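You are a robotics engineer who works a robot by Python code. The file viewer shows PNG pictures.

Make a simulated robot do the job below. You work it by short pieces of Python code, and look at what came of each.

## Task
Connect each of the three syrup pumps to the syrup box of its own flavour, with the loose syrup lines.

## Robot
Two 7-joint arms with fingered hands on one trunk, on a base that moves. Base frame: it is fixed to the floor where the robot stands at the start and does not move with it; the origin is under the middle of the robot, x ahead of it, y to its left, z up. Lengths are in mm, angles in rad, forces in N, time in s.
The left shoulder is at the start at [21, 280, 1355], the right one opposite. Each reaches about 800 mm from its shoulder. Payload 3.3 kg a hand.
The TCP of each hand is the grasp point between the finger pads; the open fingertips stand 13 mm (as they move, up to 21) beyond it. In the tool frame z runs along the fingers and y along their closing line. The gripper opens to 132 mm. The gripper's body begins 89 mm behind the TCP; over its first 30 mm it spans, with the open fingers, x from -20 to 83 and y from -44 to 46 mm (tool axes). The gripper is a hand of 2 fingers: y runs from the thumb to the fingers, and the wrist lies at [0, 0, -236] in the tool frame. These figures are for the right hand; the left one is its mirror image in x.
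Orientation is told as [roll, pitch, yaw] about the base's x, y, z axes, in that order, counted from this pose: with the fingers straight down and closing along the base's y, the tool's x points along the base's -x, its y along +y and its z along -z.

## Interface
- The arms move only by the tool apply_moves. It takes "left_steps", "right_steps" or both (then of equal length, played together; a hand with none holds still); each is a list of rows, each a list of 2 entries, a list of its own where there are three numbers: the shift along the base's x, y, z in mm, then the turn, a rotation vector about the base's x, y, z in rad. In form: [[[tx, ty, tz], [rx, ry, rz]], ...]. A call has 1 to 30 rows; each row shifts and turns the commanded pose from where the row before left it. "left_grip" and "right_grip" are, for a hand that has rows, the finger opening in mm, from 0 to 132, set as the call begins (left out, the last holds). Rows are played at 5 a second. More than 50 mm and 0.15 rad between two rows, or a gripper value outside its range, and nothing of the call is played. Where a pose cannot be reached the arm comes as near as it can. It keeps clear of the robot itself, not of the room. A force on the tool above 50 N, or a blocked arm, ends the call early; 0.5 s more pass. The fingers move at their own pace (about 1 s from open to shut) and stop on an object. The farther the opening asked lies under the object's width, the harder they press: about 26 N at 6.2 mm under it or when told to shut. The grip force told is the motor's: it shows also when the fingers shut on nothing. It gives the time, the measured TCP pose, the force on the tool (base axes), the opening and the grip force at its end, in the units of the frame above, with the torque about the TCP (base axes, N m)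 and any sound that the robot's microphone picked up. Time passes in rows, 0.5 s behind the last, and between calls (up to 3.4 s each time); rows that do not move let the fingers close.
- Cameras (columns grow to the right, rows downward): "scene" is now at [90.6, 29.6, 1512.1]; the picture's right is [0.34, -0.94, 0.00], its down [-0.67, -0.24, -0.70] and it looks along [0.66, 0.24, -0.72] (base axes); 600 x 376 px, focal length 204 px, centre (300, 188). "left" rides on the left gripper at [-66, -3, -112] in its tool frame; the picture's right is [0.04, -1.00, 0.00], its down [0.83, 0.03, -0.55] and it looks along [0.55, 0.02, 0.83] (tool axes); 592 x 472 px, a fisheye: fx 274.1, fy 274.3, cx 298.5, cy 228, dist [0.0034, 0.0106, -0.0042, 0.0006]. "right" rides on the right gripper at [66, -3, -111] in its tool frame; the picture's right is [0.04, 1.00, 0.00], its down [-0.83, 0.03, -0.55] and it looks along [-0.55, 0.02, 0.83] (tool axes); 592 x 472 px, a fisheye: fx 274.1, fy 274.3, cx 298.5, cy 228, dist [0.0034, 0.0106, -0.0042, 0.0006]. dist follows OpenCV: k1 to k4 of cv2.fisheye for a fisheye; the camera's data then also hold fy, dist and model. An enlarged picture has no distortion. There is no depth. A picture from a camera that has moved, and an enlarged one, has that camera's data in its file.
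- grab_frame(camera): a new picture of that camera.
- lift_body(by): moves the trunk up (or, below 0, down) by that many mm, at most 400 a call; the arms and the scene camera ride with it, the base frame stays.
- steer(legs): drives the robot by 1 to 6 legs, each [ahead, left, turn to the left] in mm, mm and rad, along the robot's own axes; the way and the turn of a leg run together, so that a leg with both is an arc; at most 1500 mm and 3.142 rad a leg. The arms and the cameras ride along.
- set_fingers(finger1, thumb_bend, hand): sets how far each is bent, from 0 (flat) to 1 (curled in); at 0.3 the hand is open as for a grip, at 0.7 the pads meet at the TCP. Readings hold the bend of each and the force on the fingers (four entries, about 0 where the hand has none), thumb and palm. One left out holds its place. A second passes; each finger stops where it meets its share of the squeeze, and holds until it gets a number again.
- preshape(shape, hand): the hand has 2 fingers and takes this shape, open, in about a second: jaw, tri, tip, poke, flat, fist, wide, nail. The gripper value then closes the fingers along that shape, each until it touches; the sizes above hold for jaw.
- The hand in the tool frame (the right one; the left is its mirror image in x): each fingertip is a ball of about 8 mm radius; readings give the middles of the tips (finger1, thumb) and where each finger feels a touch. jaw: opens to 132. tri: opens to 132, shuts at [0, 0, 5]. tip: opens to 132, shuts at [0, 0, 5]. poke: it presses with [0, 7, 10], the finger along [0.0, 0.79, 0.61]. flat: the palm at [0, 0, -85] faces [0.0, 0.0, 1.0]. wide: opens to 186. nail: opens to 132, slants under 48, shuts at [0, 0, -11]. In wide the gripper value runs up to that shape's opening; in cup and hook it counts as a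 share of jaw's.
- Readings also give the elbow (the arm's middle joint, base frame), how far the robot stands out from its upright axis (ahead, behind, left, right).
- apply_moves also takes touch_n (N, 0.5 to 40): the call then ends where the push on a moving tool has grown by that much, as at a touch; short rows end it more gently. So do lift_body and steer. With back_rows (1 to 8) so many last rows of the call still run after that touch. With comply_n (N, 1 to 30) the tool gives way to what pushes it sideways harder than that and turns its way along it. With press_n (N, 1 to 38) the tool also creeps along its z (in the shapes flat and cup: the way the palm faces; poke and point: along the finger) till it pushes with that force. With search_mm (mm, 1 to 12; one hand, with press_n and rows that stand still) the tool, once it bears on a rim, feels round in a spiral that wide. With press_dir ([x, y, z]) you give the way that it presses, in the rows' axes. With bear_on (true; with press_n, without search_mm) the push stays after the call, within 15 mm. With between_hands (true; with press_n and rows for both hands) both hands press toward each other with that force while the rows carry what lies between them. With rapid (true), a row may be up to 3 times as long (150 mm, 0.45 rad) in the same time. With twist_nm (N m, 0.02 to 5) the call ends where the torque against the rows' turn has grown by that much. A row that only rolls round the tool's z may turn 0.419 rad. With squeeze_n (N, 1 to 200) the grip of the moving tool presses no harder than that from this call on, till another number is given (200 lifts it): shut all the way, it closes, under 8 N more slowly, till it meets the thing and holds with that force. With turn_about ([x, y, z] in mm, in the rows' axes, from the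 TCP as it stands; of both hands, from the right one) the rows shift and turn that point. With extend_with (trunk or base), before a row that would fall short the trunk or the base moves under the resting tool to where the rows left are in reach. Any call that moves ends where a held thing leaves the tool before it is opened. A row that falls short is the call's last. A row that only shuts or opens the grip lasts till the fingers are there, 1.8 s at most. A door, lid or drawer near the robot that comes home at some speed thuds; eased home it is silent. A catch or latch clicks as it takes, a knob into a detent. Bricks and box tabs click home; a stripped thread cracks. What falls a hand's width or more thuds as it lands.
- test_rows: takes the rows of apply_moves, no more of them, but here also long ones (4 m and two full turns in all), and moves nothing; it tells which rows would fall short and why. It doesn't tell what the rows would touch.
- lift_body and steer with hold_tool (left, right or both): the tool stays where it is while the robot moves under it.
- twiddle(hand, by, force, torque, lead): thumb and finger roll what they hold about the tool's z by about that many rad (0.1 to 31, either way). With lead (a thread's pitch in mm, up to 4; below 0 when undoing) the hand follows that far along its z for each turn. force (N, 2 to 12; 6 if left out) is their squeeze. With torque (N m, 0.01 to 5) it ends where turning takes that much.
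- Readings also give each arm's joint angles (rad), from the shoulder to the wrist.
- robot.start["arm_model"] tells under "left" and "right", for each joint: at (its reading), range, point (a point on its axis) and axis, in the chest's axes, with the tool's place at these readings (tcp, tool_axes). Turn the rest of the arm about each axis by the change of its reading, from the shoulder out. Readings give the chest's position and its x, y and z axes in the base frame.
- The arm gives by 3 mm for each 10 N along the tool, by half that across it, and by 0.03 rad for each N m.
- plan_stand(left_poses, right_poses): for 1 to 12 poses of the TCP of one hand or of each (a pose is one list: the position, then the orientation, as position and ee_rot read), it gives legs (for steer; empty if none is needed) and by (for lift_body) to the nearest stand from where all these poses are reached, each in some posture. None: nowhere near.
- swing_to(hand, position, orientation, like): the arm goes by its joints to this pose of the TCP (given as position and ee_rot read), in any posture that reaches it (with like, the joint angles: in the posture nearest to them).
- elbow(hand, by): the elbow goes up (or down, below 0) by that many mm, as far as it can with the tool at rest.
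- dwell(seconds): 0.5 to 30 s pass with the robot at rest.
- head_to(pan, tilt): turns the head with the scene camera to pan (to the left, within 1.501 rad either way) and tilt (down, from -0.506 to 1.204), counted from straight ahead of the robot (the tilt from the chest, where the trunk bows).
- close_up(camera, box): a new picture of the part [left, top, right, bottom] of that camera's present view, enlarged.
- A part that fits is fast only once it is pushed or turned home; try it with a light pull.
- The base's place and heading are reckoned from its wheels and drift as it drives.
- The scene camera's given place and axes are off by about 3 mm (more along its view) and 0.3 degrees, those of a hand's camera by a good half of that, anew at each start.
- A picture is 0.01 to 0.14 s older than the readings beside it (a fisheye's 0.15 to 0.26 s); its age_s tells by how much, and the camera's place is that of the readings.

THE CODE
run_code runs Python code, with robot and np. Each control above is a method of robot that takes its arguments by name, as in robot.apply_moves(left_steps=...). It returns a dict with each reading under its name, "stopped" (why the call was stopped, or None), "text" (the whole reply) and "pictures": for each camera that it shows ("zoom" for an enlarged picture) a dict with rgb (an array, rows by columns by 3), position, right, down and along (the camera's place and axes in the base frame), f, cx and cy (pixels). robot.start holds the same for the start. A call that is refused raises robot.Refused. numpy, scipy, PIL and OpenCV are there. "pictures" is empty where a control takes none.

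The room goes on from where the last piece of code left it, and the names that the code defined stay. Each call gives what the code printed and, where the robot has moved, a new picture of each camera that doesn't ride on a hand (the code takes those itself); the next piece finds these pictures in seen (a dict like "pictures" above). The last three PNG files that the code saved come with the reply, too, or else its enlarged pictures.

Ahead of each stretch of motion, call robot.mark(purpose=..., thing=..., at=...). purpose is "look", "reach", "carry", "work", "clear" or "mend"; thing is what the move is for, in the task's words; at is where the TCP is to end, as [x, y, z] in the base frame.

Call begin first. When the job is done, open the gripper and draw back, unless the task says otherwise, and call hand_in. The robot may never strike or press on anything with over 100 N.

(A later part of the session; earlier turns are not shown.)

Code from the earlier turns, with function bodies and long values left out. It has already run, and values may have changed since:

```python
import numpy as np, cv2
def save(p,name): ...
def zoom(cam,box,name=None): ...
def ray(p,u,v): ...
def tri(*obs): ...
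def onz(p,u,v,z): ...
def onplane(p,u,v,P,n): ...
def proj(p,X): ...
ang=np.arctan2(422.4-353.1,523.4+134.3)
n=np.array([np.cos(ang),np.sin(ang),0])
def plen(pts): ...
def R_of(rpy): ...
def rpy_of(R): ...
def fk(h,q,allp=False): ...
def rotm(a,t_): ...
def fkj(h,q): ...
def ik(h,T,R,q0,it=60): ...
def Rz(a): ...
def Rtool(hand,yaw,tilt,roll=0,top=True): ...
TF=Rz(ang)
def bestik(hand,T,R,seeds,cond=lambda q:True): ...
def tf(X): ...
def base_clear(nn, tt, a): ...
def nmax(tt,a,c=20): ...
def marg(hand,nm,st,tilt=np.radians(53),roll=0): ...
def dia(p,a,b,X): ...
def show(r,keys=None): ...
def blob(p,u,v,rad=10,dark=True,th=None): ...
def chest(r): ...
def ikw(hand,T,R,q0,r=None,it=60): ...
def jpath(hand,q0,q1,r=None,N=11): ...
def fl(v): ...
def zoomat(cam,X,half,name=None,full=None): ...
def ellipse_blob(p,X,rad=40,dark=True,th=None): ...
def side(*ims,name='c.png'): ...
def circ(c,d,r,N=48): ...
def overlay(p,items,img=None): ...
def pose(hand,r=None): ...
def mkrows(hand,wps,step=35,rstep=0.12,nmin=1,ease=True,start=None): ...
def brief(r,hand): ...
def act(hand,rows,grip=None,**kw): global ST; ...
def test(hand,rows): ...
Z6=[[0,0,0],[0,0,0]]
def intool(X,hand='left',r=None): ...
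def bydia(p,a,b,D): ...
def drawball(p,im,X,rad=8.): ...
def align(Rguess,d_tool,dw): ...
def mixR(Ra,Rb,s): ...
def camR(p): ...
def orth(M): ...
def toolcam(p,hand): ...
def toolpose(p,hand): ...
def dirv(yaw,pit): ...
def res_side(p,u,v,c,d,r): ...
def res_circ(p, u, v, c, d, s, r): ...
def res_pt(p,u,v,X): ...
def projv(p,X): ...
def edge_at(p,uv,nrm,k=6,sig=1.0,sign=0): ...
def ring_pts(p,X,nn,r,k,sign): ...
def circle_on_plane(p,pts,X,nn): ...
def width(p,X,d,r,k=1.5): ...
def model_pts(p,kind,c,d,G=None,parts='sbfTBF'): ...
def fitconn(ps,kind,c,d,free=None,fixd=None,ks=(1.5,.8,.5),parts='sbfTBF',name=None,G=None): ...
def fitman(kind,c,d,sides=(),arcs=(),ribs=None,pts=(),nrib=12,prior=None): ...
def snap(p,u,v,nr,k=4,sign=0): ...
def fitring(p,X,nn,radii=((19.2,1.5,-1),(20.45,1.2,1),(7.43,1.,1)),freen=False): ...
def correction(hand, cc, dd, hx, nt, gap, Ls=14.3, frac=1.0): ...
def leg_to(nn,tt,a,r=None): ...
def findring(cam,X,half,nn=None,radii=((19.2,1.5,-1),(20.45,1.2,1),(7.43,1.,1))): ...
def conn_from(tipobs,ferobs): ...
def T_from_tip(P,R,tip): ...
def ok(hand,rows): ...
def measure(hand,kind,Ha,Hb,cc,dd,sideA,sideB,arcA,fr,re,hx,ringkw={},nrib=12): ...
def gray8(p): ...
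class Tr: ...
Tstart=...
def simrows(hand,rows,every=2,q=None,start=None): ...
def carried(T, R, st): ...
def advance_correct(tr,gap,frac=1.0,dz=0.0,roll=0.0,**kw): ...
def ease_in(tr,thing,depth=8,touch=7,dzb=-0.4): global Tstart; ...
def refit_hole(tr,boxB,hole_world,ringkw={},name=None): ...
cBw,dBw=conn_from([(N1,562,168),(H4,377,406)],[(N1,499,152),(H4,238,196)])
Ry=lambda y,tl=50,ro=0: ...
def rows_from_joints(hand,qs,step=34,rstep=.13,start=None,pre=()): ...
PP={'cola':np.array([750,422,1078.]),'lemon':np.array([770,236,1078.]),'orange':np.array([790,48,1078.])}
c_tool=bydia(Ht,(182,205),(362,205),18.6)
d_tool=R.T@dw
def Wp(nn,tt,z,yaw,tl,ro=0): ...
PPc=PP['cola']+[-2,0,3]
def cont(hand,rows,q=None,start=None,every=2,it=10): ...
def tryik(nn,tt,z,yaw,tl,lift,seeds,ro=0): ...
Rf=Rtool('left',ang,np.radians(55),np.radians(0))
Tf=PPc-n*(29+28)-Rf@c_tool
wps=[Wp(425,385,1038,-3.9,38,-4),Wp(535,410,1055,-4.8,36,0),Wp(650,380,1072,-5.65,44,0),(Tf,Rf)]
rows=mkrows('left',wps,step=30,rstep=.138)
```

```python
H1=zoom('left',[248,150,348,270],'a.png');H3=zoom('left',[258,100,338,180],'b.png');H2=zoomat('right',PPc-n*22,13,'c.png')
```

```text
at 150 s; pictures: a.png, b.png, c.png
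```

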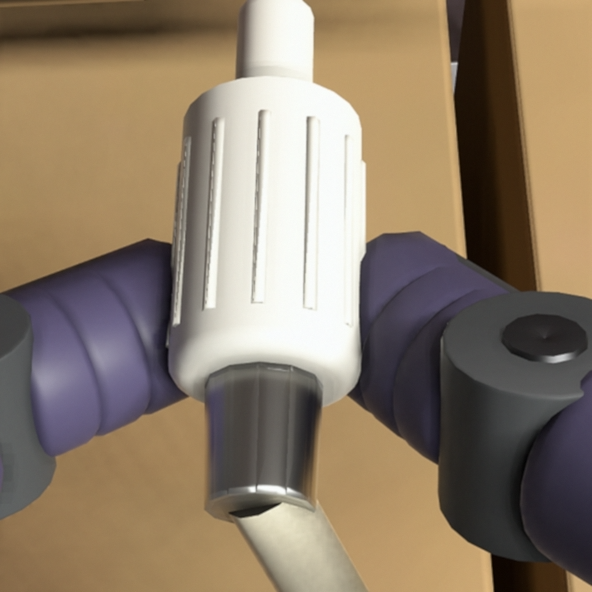

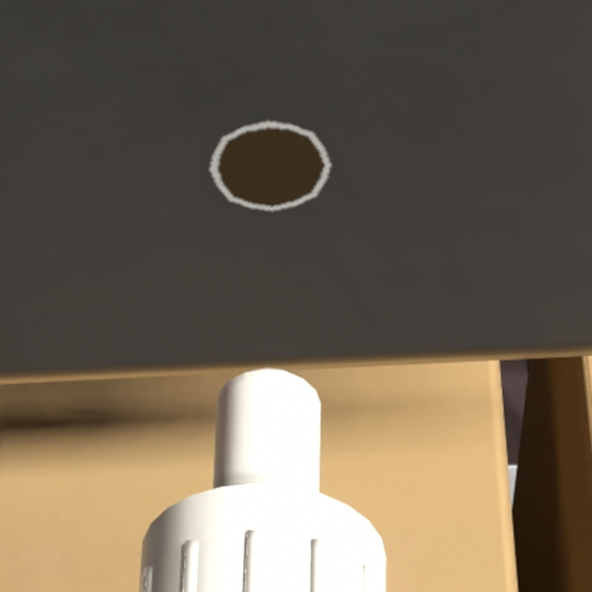

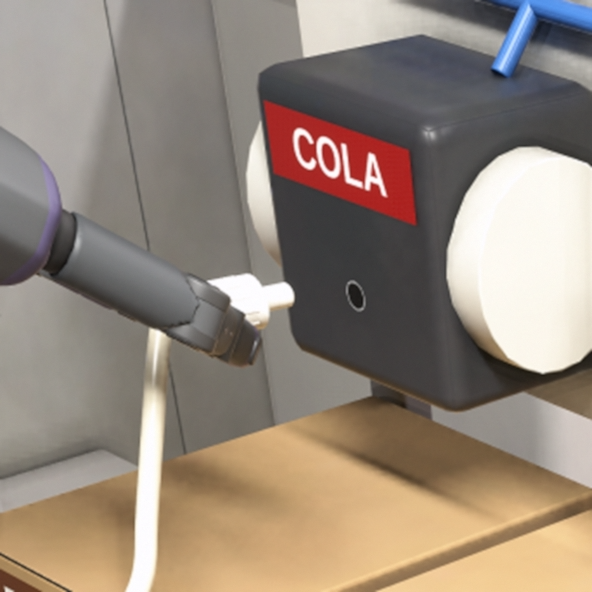

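```python
T,R=pose('left')
RK=dict(radii=((4.46,.7,1),(5.24,.7,-1)))
X0=onplane(toolcam(H3,'left'),270,166,R.T@(PPc-T),R.T@n)
fr=[(-1,218,118),(0,264,110),(1,313,116),(2,348,135)];re=[(-1,209,309),(0,257,303),(1,310,310),(2,348,325)]
cc,dd,hx,nt=measure('left','w',H1,H3,c_tool+14*d_tool,d_tool,[(237,30,4),(236,60,4),(314,30,4),(313,62,4),(183,125,9),(168,355,9),(362,128,9),(361,362,9)],[(216,420,4),(214,465,4),(321,420,4),(320,470,4)],
 [(195,98),(215,85),(330,90),(350,104)],fr,re,X0,ringkw=RK)
print('centre in tool',cc-dd*14.2)
Tq,Rq=toolpose(H1,'left')
tipw=Tq+Rq@(cc+dd*15);hw=Tq+Rq@hx
print(projv(H2,[tipw,hw]),'seen',(291,293),(355,296))
print('tri port',tri((H3,270,166),(H2,355.5,296)),'tri tip',tri((H3,*projv(H3,tipw)[0]),(H2,290,293)))
```

```text
conn [-14.19   2.17  14.77] [-0.57 -0.04  0.82] [ -0.09  -4.04 -24.28] maxres 0.27
yaw err deg -2.6 pitch deg -0.2
hole tool [-33.76   1.25  54.14] world [ 749.22  426.72 1077.77] 0.069
tip->hole (n,t,z) [28.47 -0.21 -6.6 ]
centre in tool [-6.07  2.81  3.14]
[[281.43 284.53]
 [347.21 286.68]] seen (291, 293) (355, 296)
tri port (array([ 754.64,  426.52, 1073.56]), [0.2, 0.2]) tri tip (array([ 725.79,  423.6 , 1080.4 ]), [0.2, 0.2])
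at 150 s; pictures: none, as the robot has not moved
```

```python
Pw=T+R@hx
tr=Tr('left','w',H1,fr,re,cc,dd,boxA=[248,150,348,270]);tr.hx,tr.nt=hx,nt
rows=advance_correct(tr,6,1.0,dz=-0.2,step=9,rstep=.07)
assert ok('left',rows)
r=act('left',rows)
BX=[258,112,338,192]
tr.step(BX,Pw,fit_hole=False,name='a.png');refit_hole(tr,BX,Pw,RK,name='b.png')
H2=zoomat('right',PPc-n*12,9,'c.png')
```

```text
shift [22.59 -1.8  -6.93] tilt 55.1
5 rows: every row is in reach
left fingertips at the last pose, as now bent (base frame): [[711.0, 432.0, 1072.0], [714.0, 409.0, 1072.0]]
{'stopped': None, 'time': 151.9, 'left_position': [709.1, 419.4, 1073.9], 'left_ee_rot': [0.001, -0.954, 0.146], 'left_contact_force': [0.4, -0.5, -0.8], 'left_wrist_torque': [0.0, -0.01, 0.03], 'left_width': 14.3, 'left_gripper_force': 25.9, 'left_fingertips': [[0.5, 12.4, 3.9], [0.4, -10.6, 3.4]], 'left_finger forces': [21.1, 0.1, 0.0, 0.0, 19.9, 0.1], 'left_joint angles': [1.447, 1.11, -2.271, 1.599, -0.003, -0.763, -2.564]}
  >> left joints allow a turn about the tool's z of: [0.524, -6.283]
conn [-15.13   2.03  12.86] [-0.59 -0.04  0.8 ] [ -0.07  -3.8  -23.58] res 0.03 7.27 yaw 0.1 pitch 1.0 hole [ 749.22  426.74 1077.78] 0 tip->hole [ 6.53  0.24 -1.3 ]
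hole [ 749.8   426.43 1078.  ] 0.08 tip->hole [ 7.08 -0.13 -1.08]
at 152 s; pictures: scene, a.png, b.png, c.png
```

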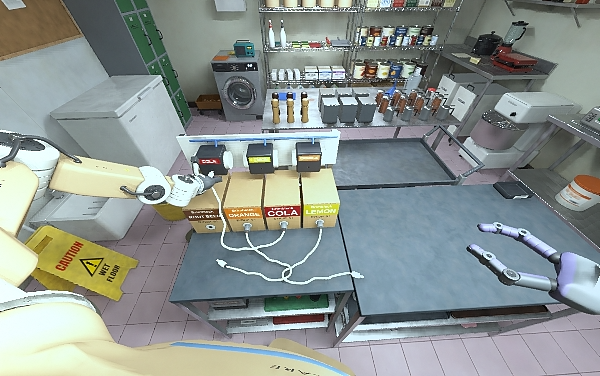

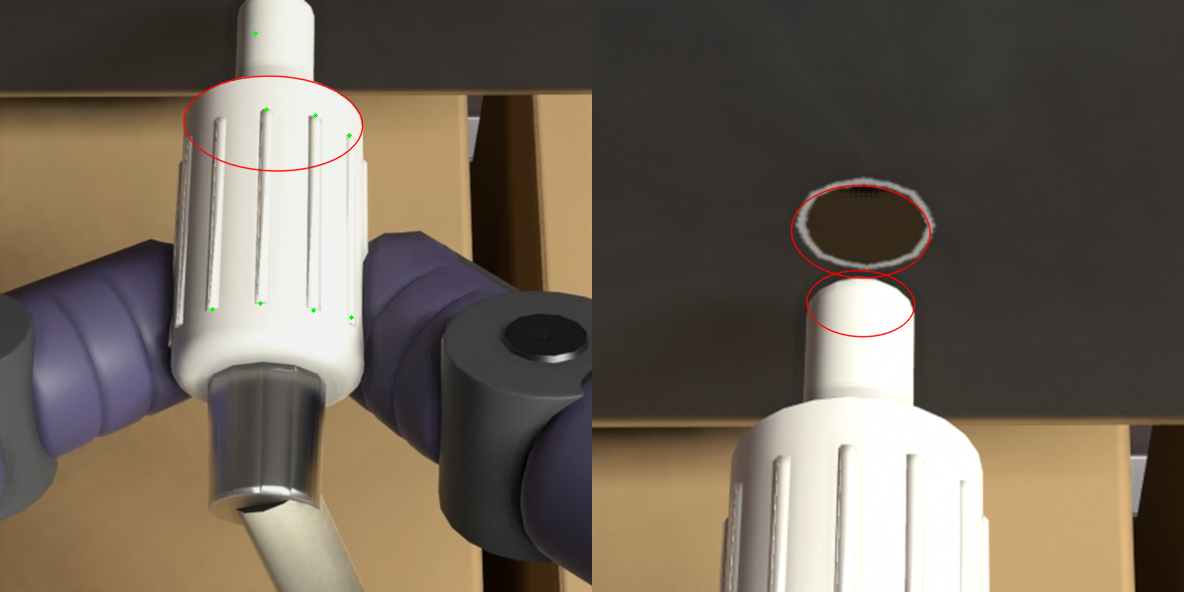

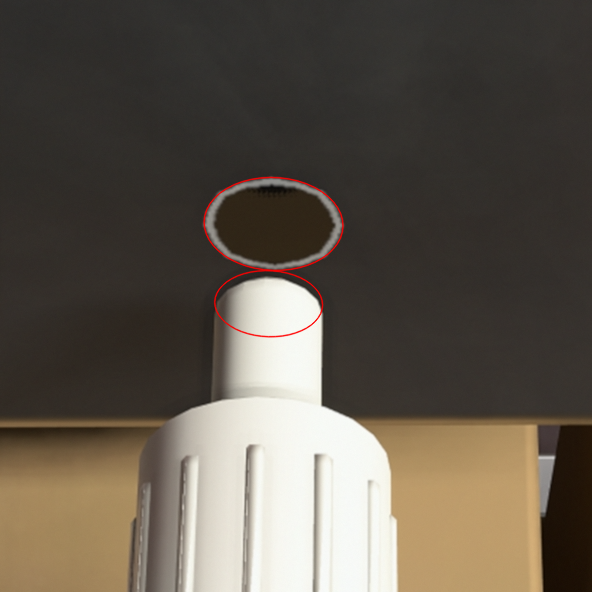

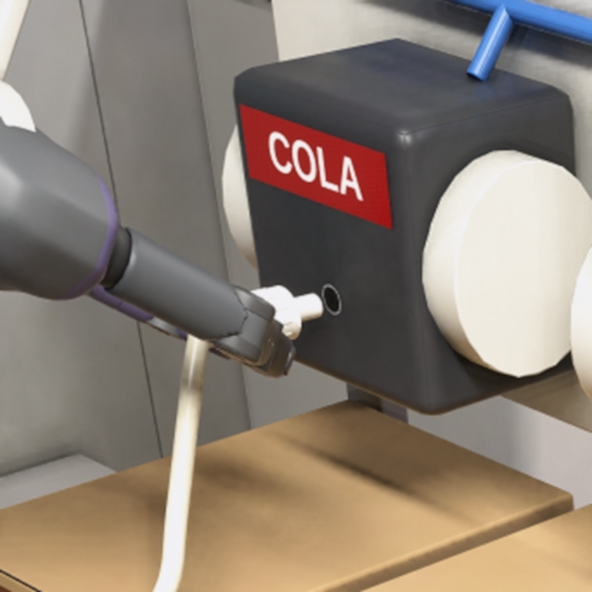

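```python
H3=zoom('left',BX);H2=zoomat('right',PPc-n*6,5,'c.png')
print(H2['f'])
crop=H2['rgb'][216:376,216:376];save(dict(rgb=cv2.resize(crop,(800,800),interpolation=cv2.INTER_CUBIC)),'a.png')
```

```text
2208.4
at 152 s; pictures: c.png, a.png
```

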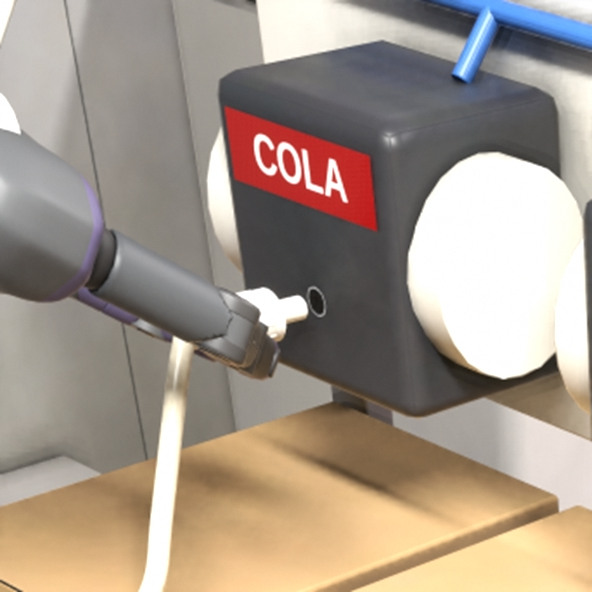

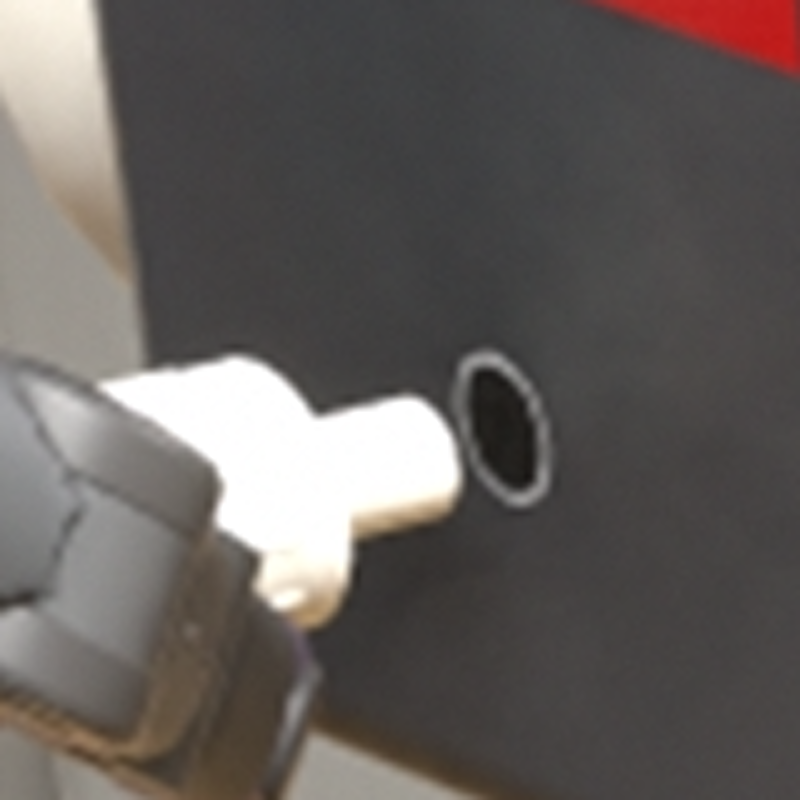

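```python
u=projv(H2,[PPc,PPc+n*10]);print('n slope',(u[1]-u[0])[1]/(u[1]-u[0])[0])
tr.off=np.array([7.0,-0.1,0.2]);tr.pitch=0;tr.yaw=0
dep,r=ease_in(tr,'white plug, into the cola pump port',dzb=0,touch=6)
if dep>5:
    r=act('left',[[fl(n*1.5),[0,0,0]]]*int(round((20.5-dep)/1.5)),touch_n=16)
    print('moved',TF.T@(pose('left')[0]-Tstart),'F',TF.T@np.array(r['left_contact_force']))
H3=zoom('left',[248,120,348,280],'b.png');H2=zoomat('right',PPc-n*6,8,'c.png')
```

```text
n slope -0.2790388556836978
{'stopped': None, 'time': 154.0, 'left_position': [723.8, 420.1, 1073.2], 'left_ee_rot': [0.001, -0.954, 0.146], 'left_contact_force': [-3.4, 0.7, -0.9], 'left_wrist_torque': [-0.02, 0.0, 0.0], 'left_width': 14.6, 'left_gripper_force': 25.8, 'left_fingertips': [[0.5, 12.4, 3.9], [0.4, -10.6, 3.4]], 'left_finger forces': [22.5, 0.1, 0.0, 0.0, 20.1, 0.0], 'left_joint angles': [1.398, 1.086, -2.199, 1.52, -0.031, -0.719, -2.567]}
  >> left joints allow a turn about the tool's z of: [0.524, -6.283]
moved [14.69 -0.84 -0.7 ] depth 7.7 F [-3.31  1.05 -0.9 ]
{'stopped': None, 'time': 156.2, 'left_position': [732.6, 421.6, 1072.1], 'left_ee_rot': [0.01, -0.949, 0.14], 'left_contact_force': [-13.8, 0.2, -2.3], 'left_wrist_torque': [-0.04, -0.05, 0.02], 'left_width': 15.2, 'left_gripper_force': 26.4, 'left_fingertips': [[0.0, 12.7, 3.5], [0.4, -10.6, 3.4]], 'left_finger forces': [23.9, 0.0, 0.0, 0.1, 21.5, 0.0], 'left_joint angles': [1.391, 1.056, -2.187, 1.457, -0.054, -0.677, -2.552]}
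  >> left joints allow a turn about the tool's z of: [0.698, -6.283]
  >> heard: snap
moved [23.6  -0.27 -1.8 ] F [-13.7    1.64  -2.3 ]
at 156 s; pictures: scene, b.png, c.png
```

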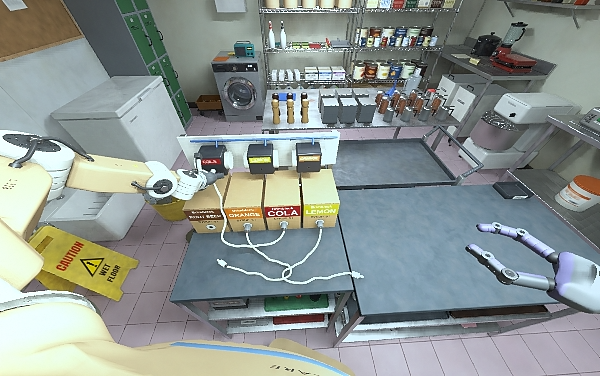

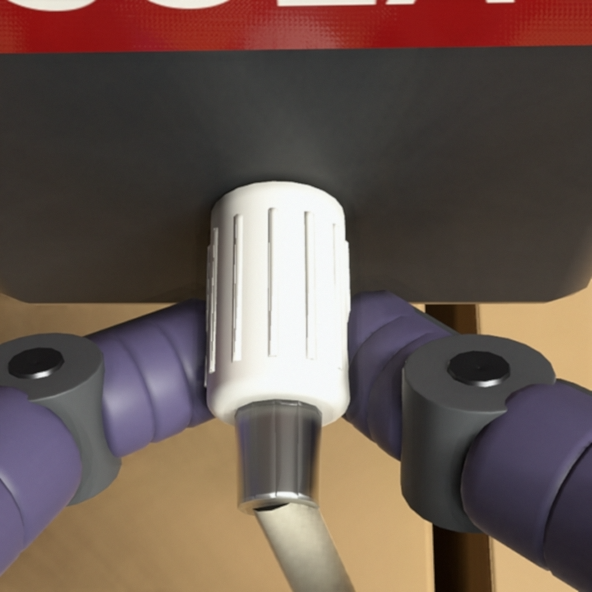

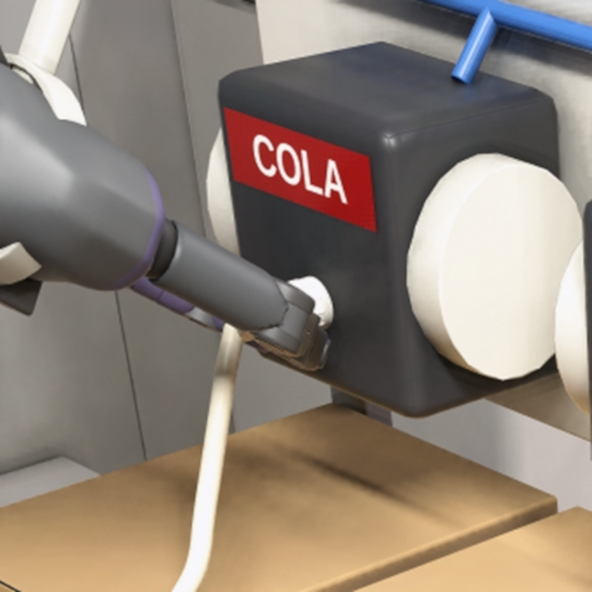

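```python
r=act('left',[[fl(-n*3.0+[0,0,-.3]),[0,0,0]]]*3+[Z6]*2)
print('moved',TF.T@(pose('left')[0]-Tstart),'F',TF.T@np.array(r['left_contact_force']))
H3=zoom('left',[248,120,348,280],'b.png')
N1=zoom('scene',[190,175,380,300],'a.png')
N2=zoom('scene',[335,260,380,290]);H4=zoomat('right',cBw,18);side(N2['rgb'],H4['rgb'])
```

```text
{'stopped': None, 'time': 157.3, 'left_position': [731.8, 423.3, 1071.8], 'left_ee_rot': [-0.001, -0.956, 0.149], 'left_contact_force': [3.2, 1.6, -1.1], 'left_wrist_torque': [-0.02, 0.0, 0.01], 'left_width': 14.6, 'left_gripper_force': 26.1, 'left_fingertips': [[-0.2, 12.2, 3.2], [0.0, -10.8, 2.5]], 'left_finger forces': [20.8, 0.1, 0.1, 0.0, 19.5, 0.1], 'left_joint angles': [1.391, 1.073, -2.19, 1.489, -0.031, -0.7, -2.564]}
  >> left joints allow a turn about the tool's z of: [0.698, -6.283]
moved [22.98  1.5  -2.1 ] F [ 3.35  1.26 -1.1 ]
at 157 s; pictures: scene, b.png, a.png, c.png
```

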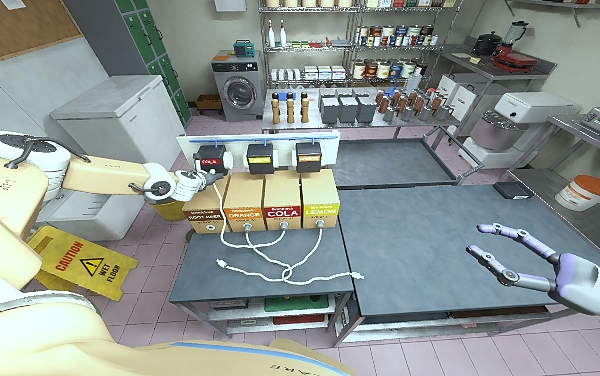

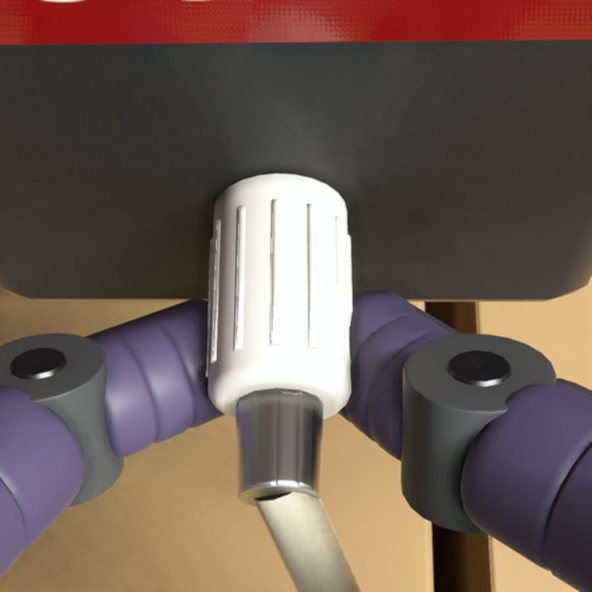

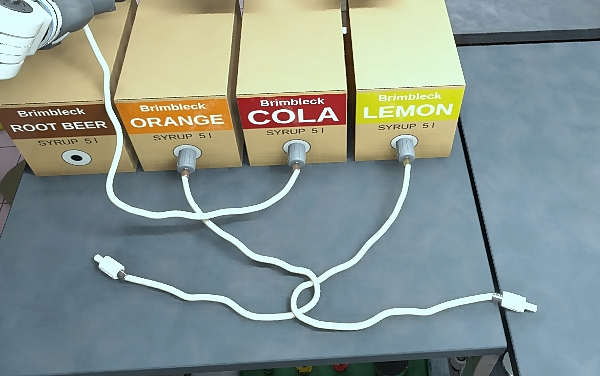

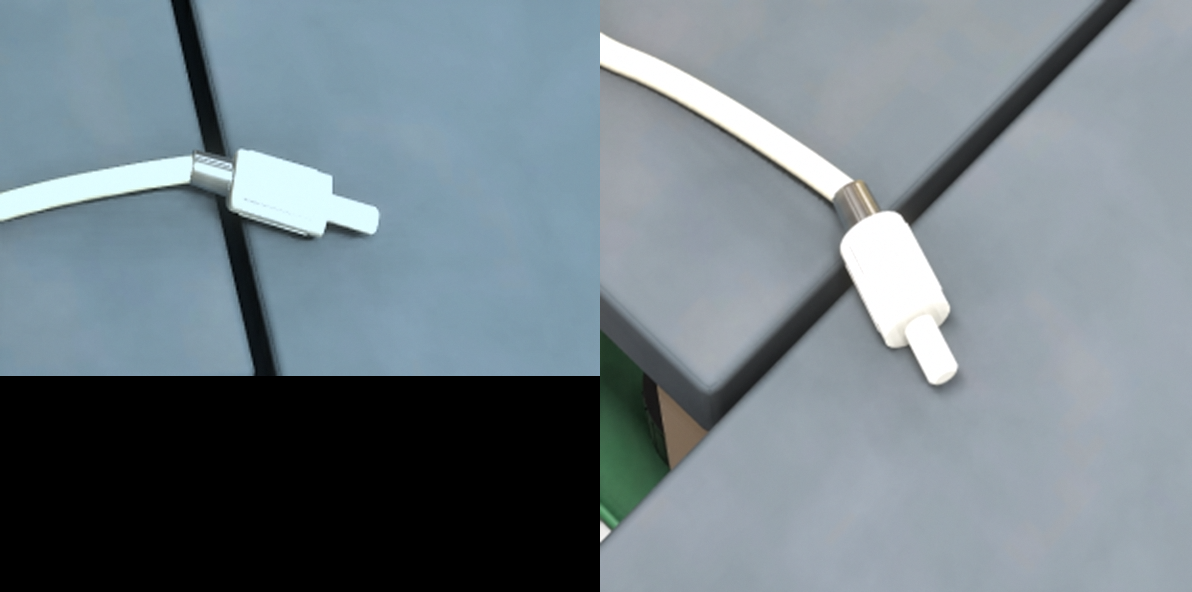

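```python
r=act('left',[[fl(-n*2.4),[0,0,0]]]+[Z6]*2)
print('moved',TF.T@(pose('left')[0]-Tstart),'F',TF.T@np.array(r['left_contact_force']))
cBw,dBw=conn_from([(N2,375,221),(H4,342,374)],[(N2,194,168),(H4,252,190)])
yawB=np.arctan2(dBw[1],dBw[0])
DOWN=255
RB=Rtool('left',yawB,np.radians(55));TB=np.array([cBw[0],cBw[1],830])-dirv(yawB,0)*28+[0,0,72]
T,R=pose('left')
Rb=Rtool('left',ang+0.05,np.radians(52));Tb=T-n*62+[0,0,34]
rowsb=mkrows('left',[(T-n*14+[0,0,14],R),(Tb,Rb)],step=22)
qb=simrows('left',rowsb,every=9);ok('left',rowsb)
qB=ikw('left',TB+[0,0,DOWN],RB,[1.2,.3,-1.4,1.2,-1,.5,2.2]);print(qB)
jpath('left',qb,qB[0])
```

```text
{'stopped': None, 'time': 158.0, 'left_position': [731.4, 423.4, 1072.1], 'left_ee_rot': [-0.002, -0.957, 0.152], 'left_contact_force': [6.6, 1.5, -1.4], 'left_wrist_torque': [0.02, 0.0, 0.02], 'left_width': 14.7, 'left_gripper_force': 26.1, 'left_fingertips': [[-0.2, 12.2, 3.2], [0.0, -10.8, 2.5]], 'left_finger forces': [20.2, 0.0, 0.0, 0.1, 19.0, 0.1], 'left_joint angles': [1.393, 1.079, -2.192, 1.497, -0.028, -0.703, -2.567]}
  >> left joints allow a turn about the tool's z of: [0.524, -6.283]
moved [22.6   1.64 -1.8 ] F [ 6.72  0.8  -1.4 ]
tip [ 461.61 -170.06  829.75] [1.4, 1.4] fer [ 475.73 -118.54  829.02] [2.2, 2.2] len 53.4 yaw -1.838 pitch 0.014 centre [ 468.99 -143.15  829.37]
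0 [ 726.  423. 1078.] [ 1.4   1.09 -2.19  1.51 -0.04 -0.71 -2.57] err 0.0 wr [ 535.  394. 1214.] el [ 379.  504. 1405.]
5 [ 670.  417. 1106.] [ 1.51  1.27 -2.17  1.84 -0.18 -0.84 -2.58] err 0.0 wr [ 486.  388. 1252.] el [ 345.  539. 1425.]
6 rows: every row is in reach
left fingertips at the last pose, as now bent (base frame): [[666.0, 426.0, 1105.0], [670.0, 404.0, 1105.0]]
(array([ 1.13,  0.31, -1.19,  1.29, -0.93,  0.17,  2.4 ]), np.float64(3.649592794491983e-13), np.float64(0.5377956883307816), array([ 432.92,  296.68, 1334.29]))
0.0 [ 670.  417. 1106.] z [ 0.78  0.12 -0.62] wrist [ 486.  388. 1252.] elbow [ 345.  539. 1425.]
0.1 [ 686.  360. 1103.] z [ 0.76  0.   -0.65] wrist [ 506.  360. 1256.] elbow [ 366.  520. 1420.]
0.2 [ 694.  301. 1100.] z [ 0.72 -0.12 -0.68] wrist [ 523.  329. 1261.] elbow [ 385.  499. 1414.]
0.3 [ 692.  242. 1097.] z [ 0.66 -0.23 -0.71] wrist [ 536.  296. 1265.] elbow [ 401.  476. 1406.]
0.4 [ 682.  182. 1094.] z [ 0.58 -0.34 -0.74] wrist [ 545.  261. 1269.] elbow [ 415.  452. 1398.]
0.5 [ 664.  123. 1094.] z [ 0.48 -0.44 -0.76] wrist [ 550.  227. 1274.] elbow [ 425.  427. 1388.]
0.6 [ 638.   67. 1097.] z [ 0.37 -0.53 -0.76] wrist [ 551.  193. 1278.] elbow [ 433.  402. 1378.]
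0.7 [ 605.   14. 1104.] z [ 0.23 -0.62 -0.75] wrist [ 549.  159. 1282.] elbow [ 437.  375. 1367.]
0.8 [ 566.  -35. 1116.] z [ 0.09 -0.69 -0.72] wrist [ 544.  128. 1286.] elbow [ 439.  349. 1356.]
0.9 [ 522.  -79. 1133.] z [-0.06 -0.75 -0.66] wrist [ 537.   98. 1289.] elbow [ 437.  323. 1345.]
1.0 [ 476. -116. 1157.] z [-0.22 -0.79 -0.57] wrist [ 528.   71. 1293.] elbow [ 433.  297. 1334.]
at 158 s; pictures: scene
```

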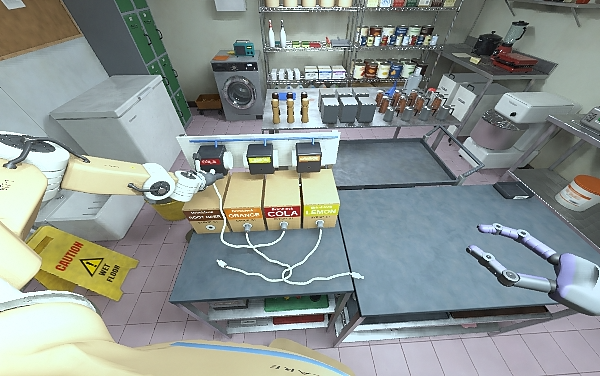

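```python
Tb=T-n*75+[0,0,45]
rowsb=mkrows('left',[(T-n*14+[0,0,15],R),(Tb,Rb)],step=24)
robot.mark(purpose='clear',thing='white plug in the cola pump',at=fl(Tb))
assert ok('left',rowsb)
r=act('left',[[fl(n*1.5),[0,0,0]]]*2+[Z6]*2+rowsb,grip=36)
robot.mark(purpose='reach',thing='white plug of the lemon line',at=fl(cBw+[0,0,3]))
r=robot.swing_to(hand='left',position=fl(TB+[0,0,DOWN]),orientation=fl(rpy_of(RB)),like=fl(qB[0]));ST=r;brief(r,'left')
if r['stopped'] is None:
    r=robot.lift_body(by=-DOWN);ST=r;show(r)
G1=robot.grab_frame(camera='left')['pictures']['left'];save(G1,'a.png')
H1=zoomat('left',cBw,45,'b.png',full=G1);H4=zoomat('right',cBw,25,'c.png')
```

```text
6 rows: every row is in reach
left fingertips at the last pose, as now bent (base frame): [[653.0, 425.0, 1116.0], [657.0, 402.0, 1116.0]]
{'stopped': None, 'time': 160.6, 'left_position': [654.6, 412.4, 1117.4], 'left_ee_rot': [0.011, -0.909, 0.146], 'left_contact_force': [0.3, 0.9, 0.0], 'left_wrist_torque': [0.04, -0.03, 0.02], 'left_width': 36.2, 'left_gripper_force': 0.0, 'left_fingertips': [[0.4, 26.1, 4.9], [-0.4, -25.3, 4.9]], 'left_finger forces': [0.0, 0.0, 0.0, 0.0, 0.0, 0.1], 'left_joint angles': [1.527, 1.323, -2.142, 1.934, -0.243, -0.897, -2.58]}
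  >> left joints allow a turn about the tool's z of: [0.524, -5.76]
{'stopped': None, 'time': 165.6, 'left_position': [476.8, -115.1, 1158.5], 'left_ee_rot': [0.001, -0.959, -1.843], 'left_contact_force': [0.8, -0.3, 0.6], 'left_wrist_torque': [0.02, 0.01, -0.01], 'left_width': 36.2, 'left_gripper_force': 0.0, 'left_fingertips': [[0.4, 26.1, 4.9], [-0.4, -25.3, 4.9]], 'left_finger forces': [0.0, 0.0, 0.0, 0.0, 0.0, 0.0], 'left_joint angles': [1.131, 0.319, -1.196, 1.311, -0.927, 0.166, 2.409]}
stopped None
time 169.2
left_position [477.4, -116.9, 902.5]
left_ee_rot [0.001, -0.959, -1.841]
left_contact_force [0.3, -0.3, -0.5]
left_width 36.2
left_joint angles [0.993, 0.223, -0.82, 1.258, -1.203, -0.047, 2.231]
right_position [367.9, -272.5, 1020.4]
right_ee_rot [0.022, 1.392, -2.306]
right_contact_force [-0.3, 0.2, -0.4]
right_width 45.2
right_joint angles [0.016, 0.892, 0.208, 2.119, -0.946, 0.346, 2.541]
robot x, y, heading [57.1, 47.2, -0.296]
chest position [70.3, 45.3, 1190.4]
chest axes [[0.9568, -0.2891, -0.0298], [0.2893, 0.9572, 0.0013], [0.0282, -0.0098, 0.9996]]
at 169 s; pictures: scene, a.png, b.png, c.png
```

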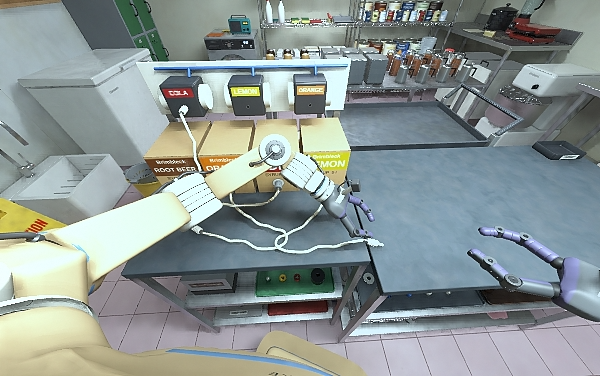

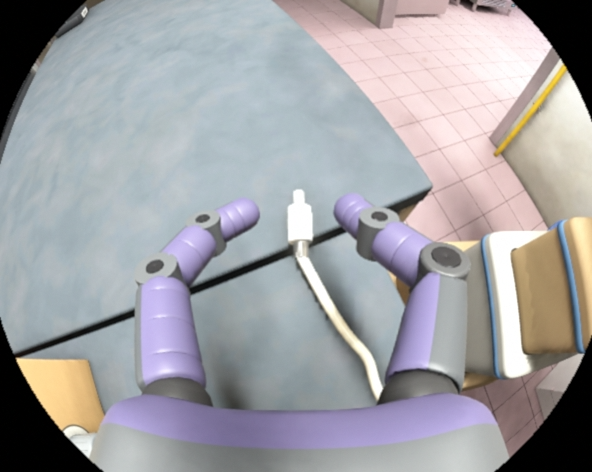

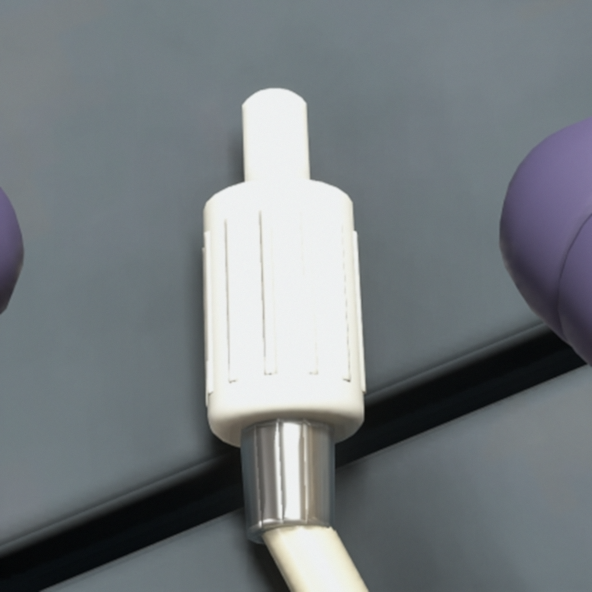

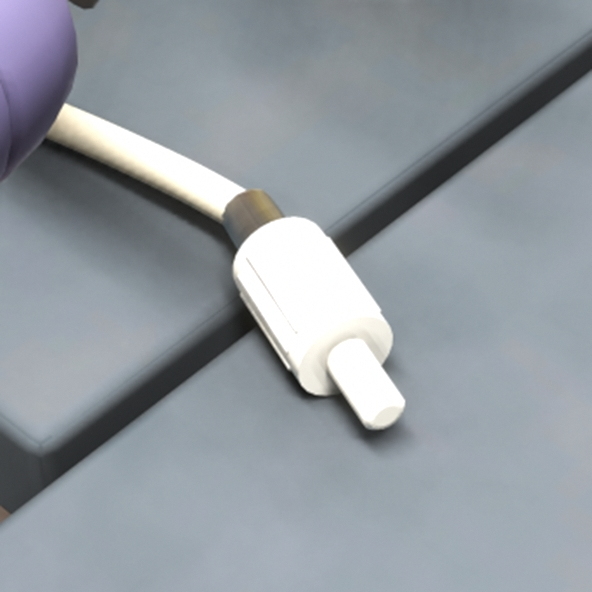

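```python
cBw,dBw=conn_from([(H1,274,103),(H4,384,416)],[(H1,289,533),(H4,245,208)])
T,R=pose('left');Ht=toolcam(H1,'left')
a_=T+R@onplane(Ht,274,103,R.T@(np.array([0,0,828.5])-T),R.T@[0,0,1]);b_=T+R@onplane(Ht,289,533,R.T@(np.array([0,0,828.5])-T),R.T@[0,0,1]);print(a_,b_)
cm=T+R@bydia(Ht,(205,310),(360,306),18.9);print(cm)
dB=(a_-b_)/np.linalg.norm(a_-b_);yawB=np.arctan2(dB[1],dB[0]);print(yawB)
cw=((a_+b_)/2-dB*1.2+cBw)/2;cw[2]=828.5;print(cw)
Rg=Rtool('left',yawB,np.radians(55))
Tg=cw-dB*3-Rg@[0,0,5]+[0,0,1.5]
rows=mkrows('left',[(Tg+[0,0,10],Rg)],step=20)
if ok('left',rows):
    r=act('left',rows,grip=30)
    H1=zoom('left',[248,165,348,285],'a.png')
    T,R=pose('left')
```

```text
tip [ 463.68 -170.69  825.78] [0.3, 0.3] fer [ 477.97 -117.47  825.3 ] [0.4, 0.4] len 55.1 yaw -1.833 pitch 0.009 centre [ 471.14 -142.92  825.53]
[ 464.41 -168.1   828.5 ] [ 478.59 -115.29  828.5 ]
[ 470.73 -144.37  821.63]
-1.833068095206202
[ 471.47 -141.73  828.5 ]
6 rows: every row is in reach
left fingertips at the last pose, as now bent (base frame): [[496.0, -145.0, 839.0], [446.0, -132.0, 839.0]]
{'stopped': None, 'time': 171.3, 'left_position': [471.8, -135.5, 842.8], 'left_ee_rot': [-0.001, -0.959, -1.829], 'left_contact_force': [0.0, 0.1, -0.6], 'left_wrist_torque': [0.0, -0.03, -0.05], 'left_width': 31.1, 'left_gripper_force': 0.0, 'left_fingertips': [[0.1, 23.0, 5.0], [0.4, -22.8, 4.6]], 'left_finger forces': [0.1, 0.0, 0.1, 0.0, 0.0, 0.0], 'left_joint angles': [0.935, 0.15, -0.895, 1.07, -1.077, -0.024, 2.059]}
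  >> left joints allow a turn about the tool's z of: [6.109, -1.396]
at 171 s; pictures: scene, a.png
```

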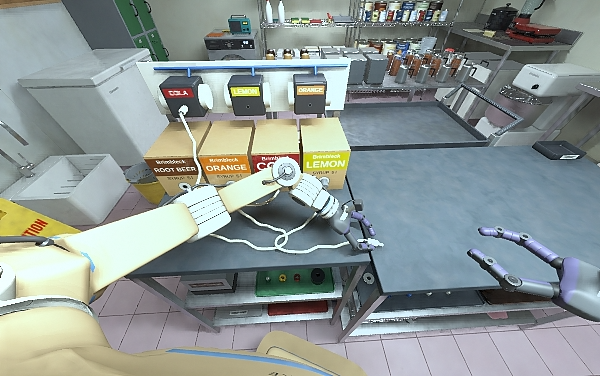

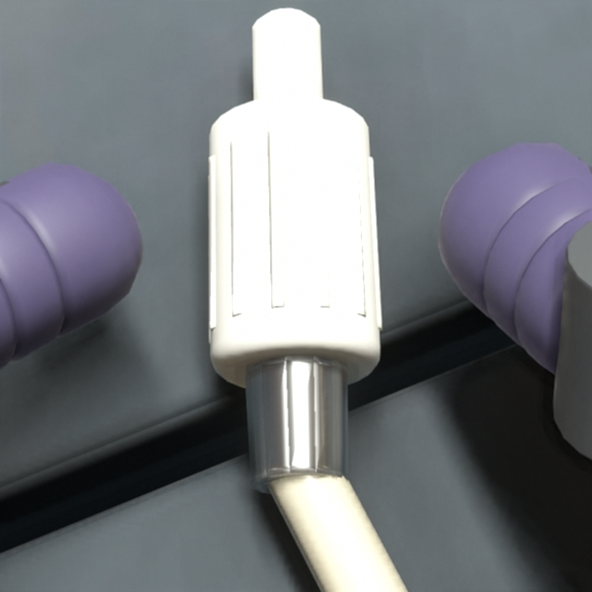

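```python
rows=[[fl(dB*0.8+[0,0,-3.5]),[0,0,0]]]*2+[[[0,0,-1.5],[0,0,0]]]*7
r=act('left',rows,touch_n=2.0)
T,R=pose('left');print([T+R@np.array(x) for x in ST['left_fingertips']])
H1=zoom('left',[248,160,348,280],'a.png')
if r['stopped']:
    r=act('left',[[[0,0,0.4],[0,0,0]]]+[Z6]*6,grip=0)
    H1=zoom('left',[248,150,348,270],'b.png');H4=zoomat('right',cBw,25,'c.png')
```

```text
{'stopped': "stopped in row 7 (left hand): the force on the tool changed by as much as was asked; the commanded pose now lies on the row's line, as far along as the tool got", 'time': 173.1, 'left_position': [472.0, -136.1, 833.3], 'left_ee_rot': [-0.003, -0.96, -1.829], 'left_contact_force': [-0.2, -0.3, -0.4], 'left_wrist_torque': [0.0, 0.01, 0.01], 'left_width': 31.2, 'left_gripper_force': 0.0, 'left_fingertips': [[0.1, 23.0, 5.0], [0.4, -22.8, 4.6]], 'left_finger forces': [0.1, 0.1, 0.1, 0.1, 0.1, 0.0], 'left_joint angles': [0.929, 0.136, -0.908, 1.026, -1.059, -0.009, 2.026]}
  >> left joints allow a turn about the tool's z of: [6.109, -1.571]
  >> stopped in row 7 (left hand): the force on the tool changed by as much as was asked; the commanded pose now lies on the row's line, as far along as the tool got
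[array([ 493.18, -145.93,  830.31]), array([ 449.05, -133.64,  830.37])]
{'stopped': None, 'time': 175.7, 'left_position': [472.0, -136.0, 833.3], 'left_ee_rot': [-0.002, -0.96, -1.829], 'left_contact_force': [0.6, -0.3, 0.0], 'left_wrist_torque': [0.0, 0.0, -0.02], 'left_width': 15.4, 'left_gripper_force': 26.3, 'left_fingertips': [[0.1, 13.4, 3.5], [0.2, -12.8, 3.4]], 'left_finger forces': [23.4, 0.0, 0.1, 0.0, 23.4, 0.1], 'left_joint angles': [0.929, 0.136, -0.908, 1.026, -1.059, -0.01, 2.026]}
  >> left joints allow a turn about the tool's z of: [6.109, -1.571]
at 176 s; pictures: scene, a.png, b.png, c.png
```

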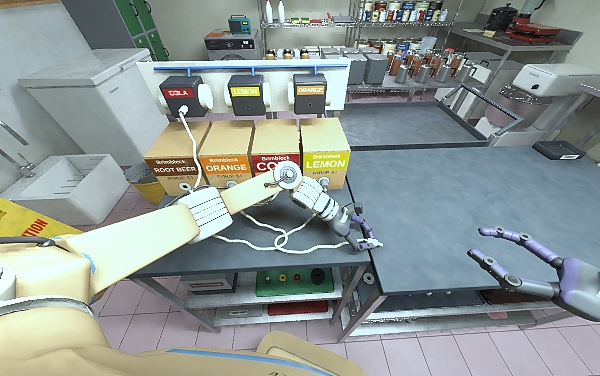

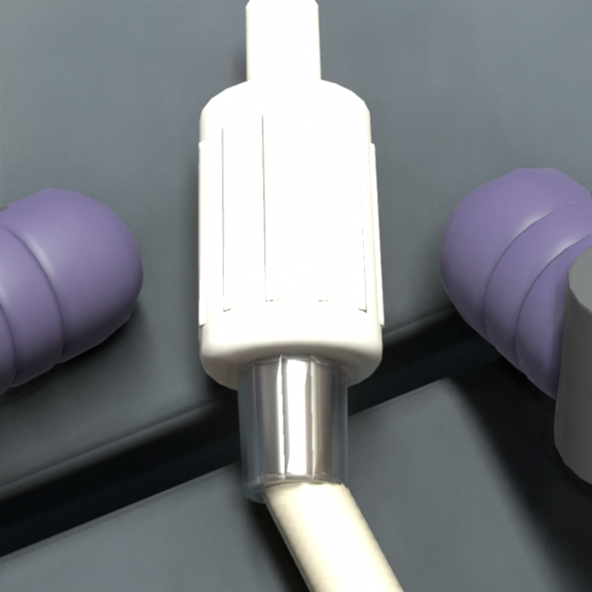

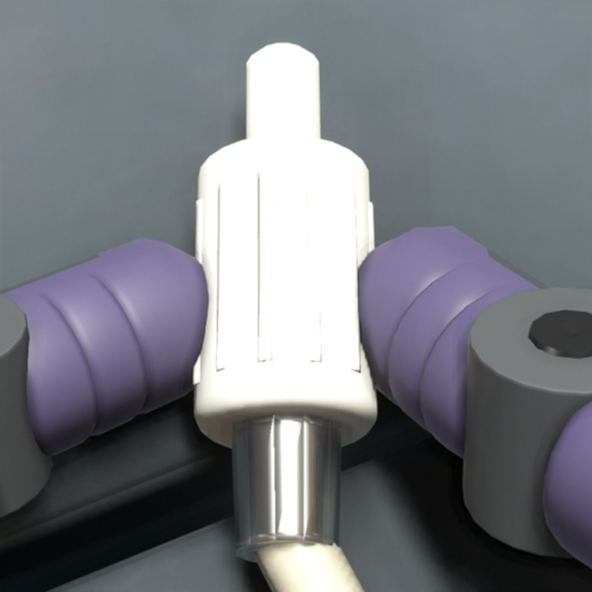

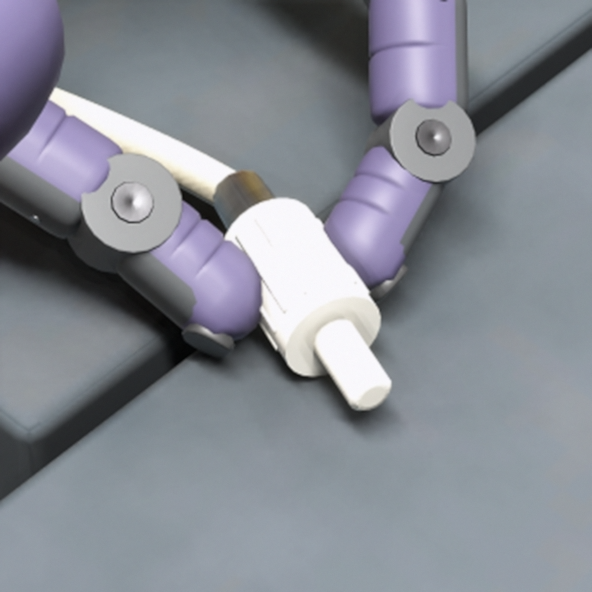

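```python
T,R=pose('left')
c_tool=bydia(toolcam(H1,'left'),(197,290),(374,290),18.5);print(c_tool)
PPl=PP['lemon']+[-4,0,4]
for ro,tl in [(-10,55),(10,55),(-25,55)]:
    Rf=Rtool('left',ang,np.radians(tl),np.radians(ro));Tf=PPl-n*(29+26)-Rf@c_tool
    wps=[(T+[2,3,28],R),Wp(490,-110,945,-1.65,57,0),Wp(580,10,1040,-1.0,58,ro/2),Wp(680,118,1078,-.35,57,ro),(Tf,Rf)]
    rows=mkrows('left',wps,step=36,rstep=.12)
    print(ro);simrows('left',rows,every=3);good=ok('left',rows)
```

```text
[1.2  1.46 8.21]
-10
0 [ 473. -135.  850.] [ 0.95  0.15 -0.89  1.06 -1.09 -0.02  2.06] err 0.0 wr [523.  52. 985.] el [ 405.  258. 1029.]
3 [491. -79. 928.] [ 0.84  0.37 -0.67  1.62 -1.18 -0.22  2.48] err 0.0 wr [ 500.  118. 1058.] el [ 401.  329. 1017.]
6 [525.  -7. 989.] [ 0.8   0.56 -0.49  1.99 -1.25 -0.36  2.94] err 0.0 wr [ 474.  186. 1115.] el [ 396.  387. 1028.]
9 [ 569.   61. 1036.] [ 0.83  0.59 -0.27  2.15 -1.47 -0.52  3.  ] err 107.2 wr [ 459.  227. 1163.] el [ 400.  399. 1041.]
12 [ 616.  129. 1062.] [ 0.99  0.76 -0.4   2.2  -1.47 -0.66  3.  ] err 227.8 wr [ 455.  247. 1191.] el [ 409.  435. 1089.]
15 [ 663.  188. 1078.] [ 1.36  0.78 -0.84  2.17 -1.47 -0.92  3.  ] err 382.9 wr [ 451.  212. 1212.] el [ 433.  423. 1156.]
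18 [ 703.  226. 1084.] [ 2.39  0.66 -2.39  1.97 -0.93 -0.51 -1.53] err 0.0 wr [ 508.  236. 1216.] el [ 390.  410. 1350.]
19 [ 707.  229. 1084.] [ 2.38  0.64 -2.39  1.94 -0.95 -0.5  -1.5 ] err 0.0 wr [ 512.  232. 1217.] el [ 393.  403. 1351.]
20 rows: left hand would fall short: row 8, 9, 10, 11, 12, 13, 14, 15, 16, 17, 18, 19 (row 8: joint 5, 7 at its end (1 is at the shoulder); short by 10.0 mm and 0.035 rad; another posture of the arm reaches the last pose; with extend_with the robot looks for a place from which the rows are in reach)
left fingertips at the last pose, as now bent (base frame): [[709.0, 243.0, 1079.0], [712.0, 216.0, 1083.0]]
10
0 [ 473. -135.  850.] [ 0.95  0.15 -0.89  1.06 -1.09 -0.02  2.06] err 0.0 wr [523.  52. 985.] el [ 405.  258. 1029.]
3 [492. -78. 928.] [ 0.84  0.37 -0.67  1.63 -1.18 -0.22  2.49] err 0.0 wr [ 500.  119. 1058.] el [ 401.  329. 1017.]
6 [526.  -6. 990.] [ 0.82  0.56 -0.51  2.03 -1.26 -0.42  2.94] err 0.0 wr [ 466.  183. 1119.] el [ 398.  386. 1031.]
9 [ 571.   63. 1036.] [ 0.9   0.63 -0.4   2.22 -1.47 -0.63  3.  ] err 109.1 wr [ 443.  216. 1164.] el [ 407.  403. 1056.]
12 [ 617.  131. 1063.] [ 1.35  0.82 -0.92  2.25 -1.47 -0.76  3.  ] err 275.9 wr [ 436.  217. 1190.] el [ 428.  433. 1157.]
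15 [ 665.  189. 1078.] [ 1.92  0.37 -1.92  2.27 -1.47 -1.12  3.  ] err 565.7 wr [ 400.  146. 1149.] el [ 450.  326. 1263.]
18 [ 703.  224. 1083.] [-1.15 -0.4  -0.61  2.51 -1.47 -1.88  3.  ] err 1135.5 wr [  43.  455. 1322.] el [  -2.  535. 1123.]
19 [ 708.  227. 1083.] [ 2.89 -0.4   1.64  2.51  1.47  0.82 -3.  ] err 648.8 wr [ 375.  350. 1275.] el [ 393.  137. 1114.]
20 rows: left hand would fall short: row 8, 9, 10, 11, 12, 13, 14, 15, 16, 17, 18, 19 (row 8: joint 5, 7 at its end (1 is at the shoulder); short by 10.0 mm and 0.035 rad; another posture of the arm reaches the last pose; with extend_with the robot looks for a place from which the rows are in reach)
left fingertips at the last pose, as now bent (base frame): [[709.0, 242.0, 1083.0], [712.0, 215.0, 1078.0]]
-25
0 [ 473. -135.  849.] [ 0.95  0.15 -0.89  1.06 -1.09 -0.02  2.06] err 0.0 wr [523.  52. 985.] el [ 405.  258. 1029.]
3 [490. -81. 925.] [ 0.85  0.36 -0.68  1.6  -1.17 -0.22  2.47] err 0.0 wr [ 501.  115. 1056.] el [ 401.  326. 1018.]
6 [521. -13. 984.] [ 0.8   0.54 -0.49  1.94 -1.24 -0.31  2.91] err 0.0 wr [ 481.  184. 1108.] el [ 395.  384. 1025.]
9 [ 562.   50. 1029.] [ 0.78  0.54 -0.19  2.08 -1.47 -0.44  3.  ] err 88.0 wr [ 472.  230. 1154.] el [ 394.  390. 1027.]
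12 [ 604.  112. 1057.] [ 0.82  0.66 -0.15  2.15 -1.47 -0.54  3.  ] err 188.7 wr [ 467.  262. 1180.] el [ 395.  421. 1049.]
15 [ 649.  171. 1074.] [ 0.9   0.73 -0.18  2.14 -1.47 -0.72  3.  ] err 277.9 wr [ 472.  271. 1202.] el [ 402.  434. 1073.]
18 [ 693.  218. 1083.] [ 2.54 -0.13  2.57  2.09  0.57 -0.54 -1.19] err 74.1 wr [ 486.  312. 1205.] el [ 345.  243. 1415.]
20 [ 707.  230. 1084.] [ 2.47 -0.27  2.57  2.02  0.51 -0.52 -0.92] err 0.2 wr [ 509.  267. 1207.] el [ 342.  187. 1394.]
21 rows: left hand would fall short: row 9, 10, 11, 12, 13, 14, 15, 16, 17, 18, 19, 21 (row 9: joint 5, 7 at its end (1 is at the shoulder); short by 30.0 mm and 0.122 rad; another posture of the arm reaches the last pose; with extend_with the robot looks for a place from which the rows are in reach)
left fingertips at the last pose, as now bent (base frame): [[709.0, 243.0, 1075.0], [712.0, 218.0, 1087.0]]
at 176 s; pictures: scene
```

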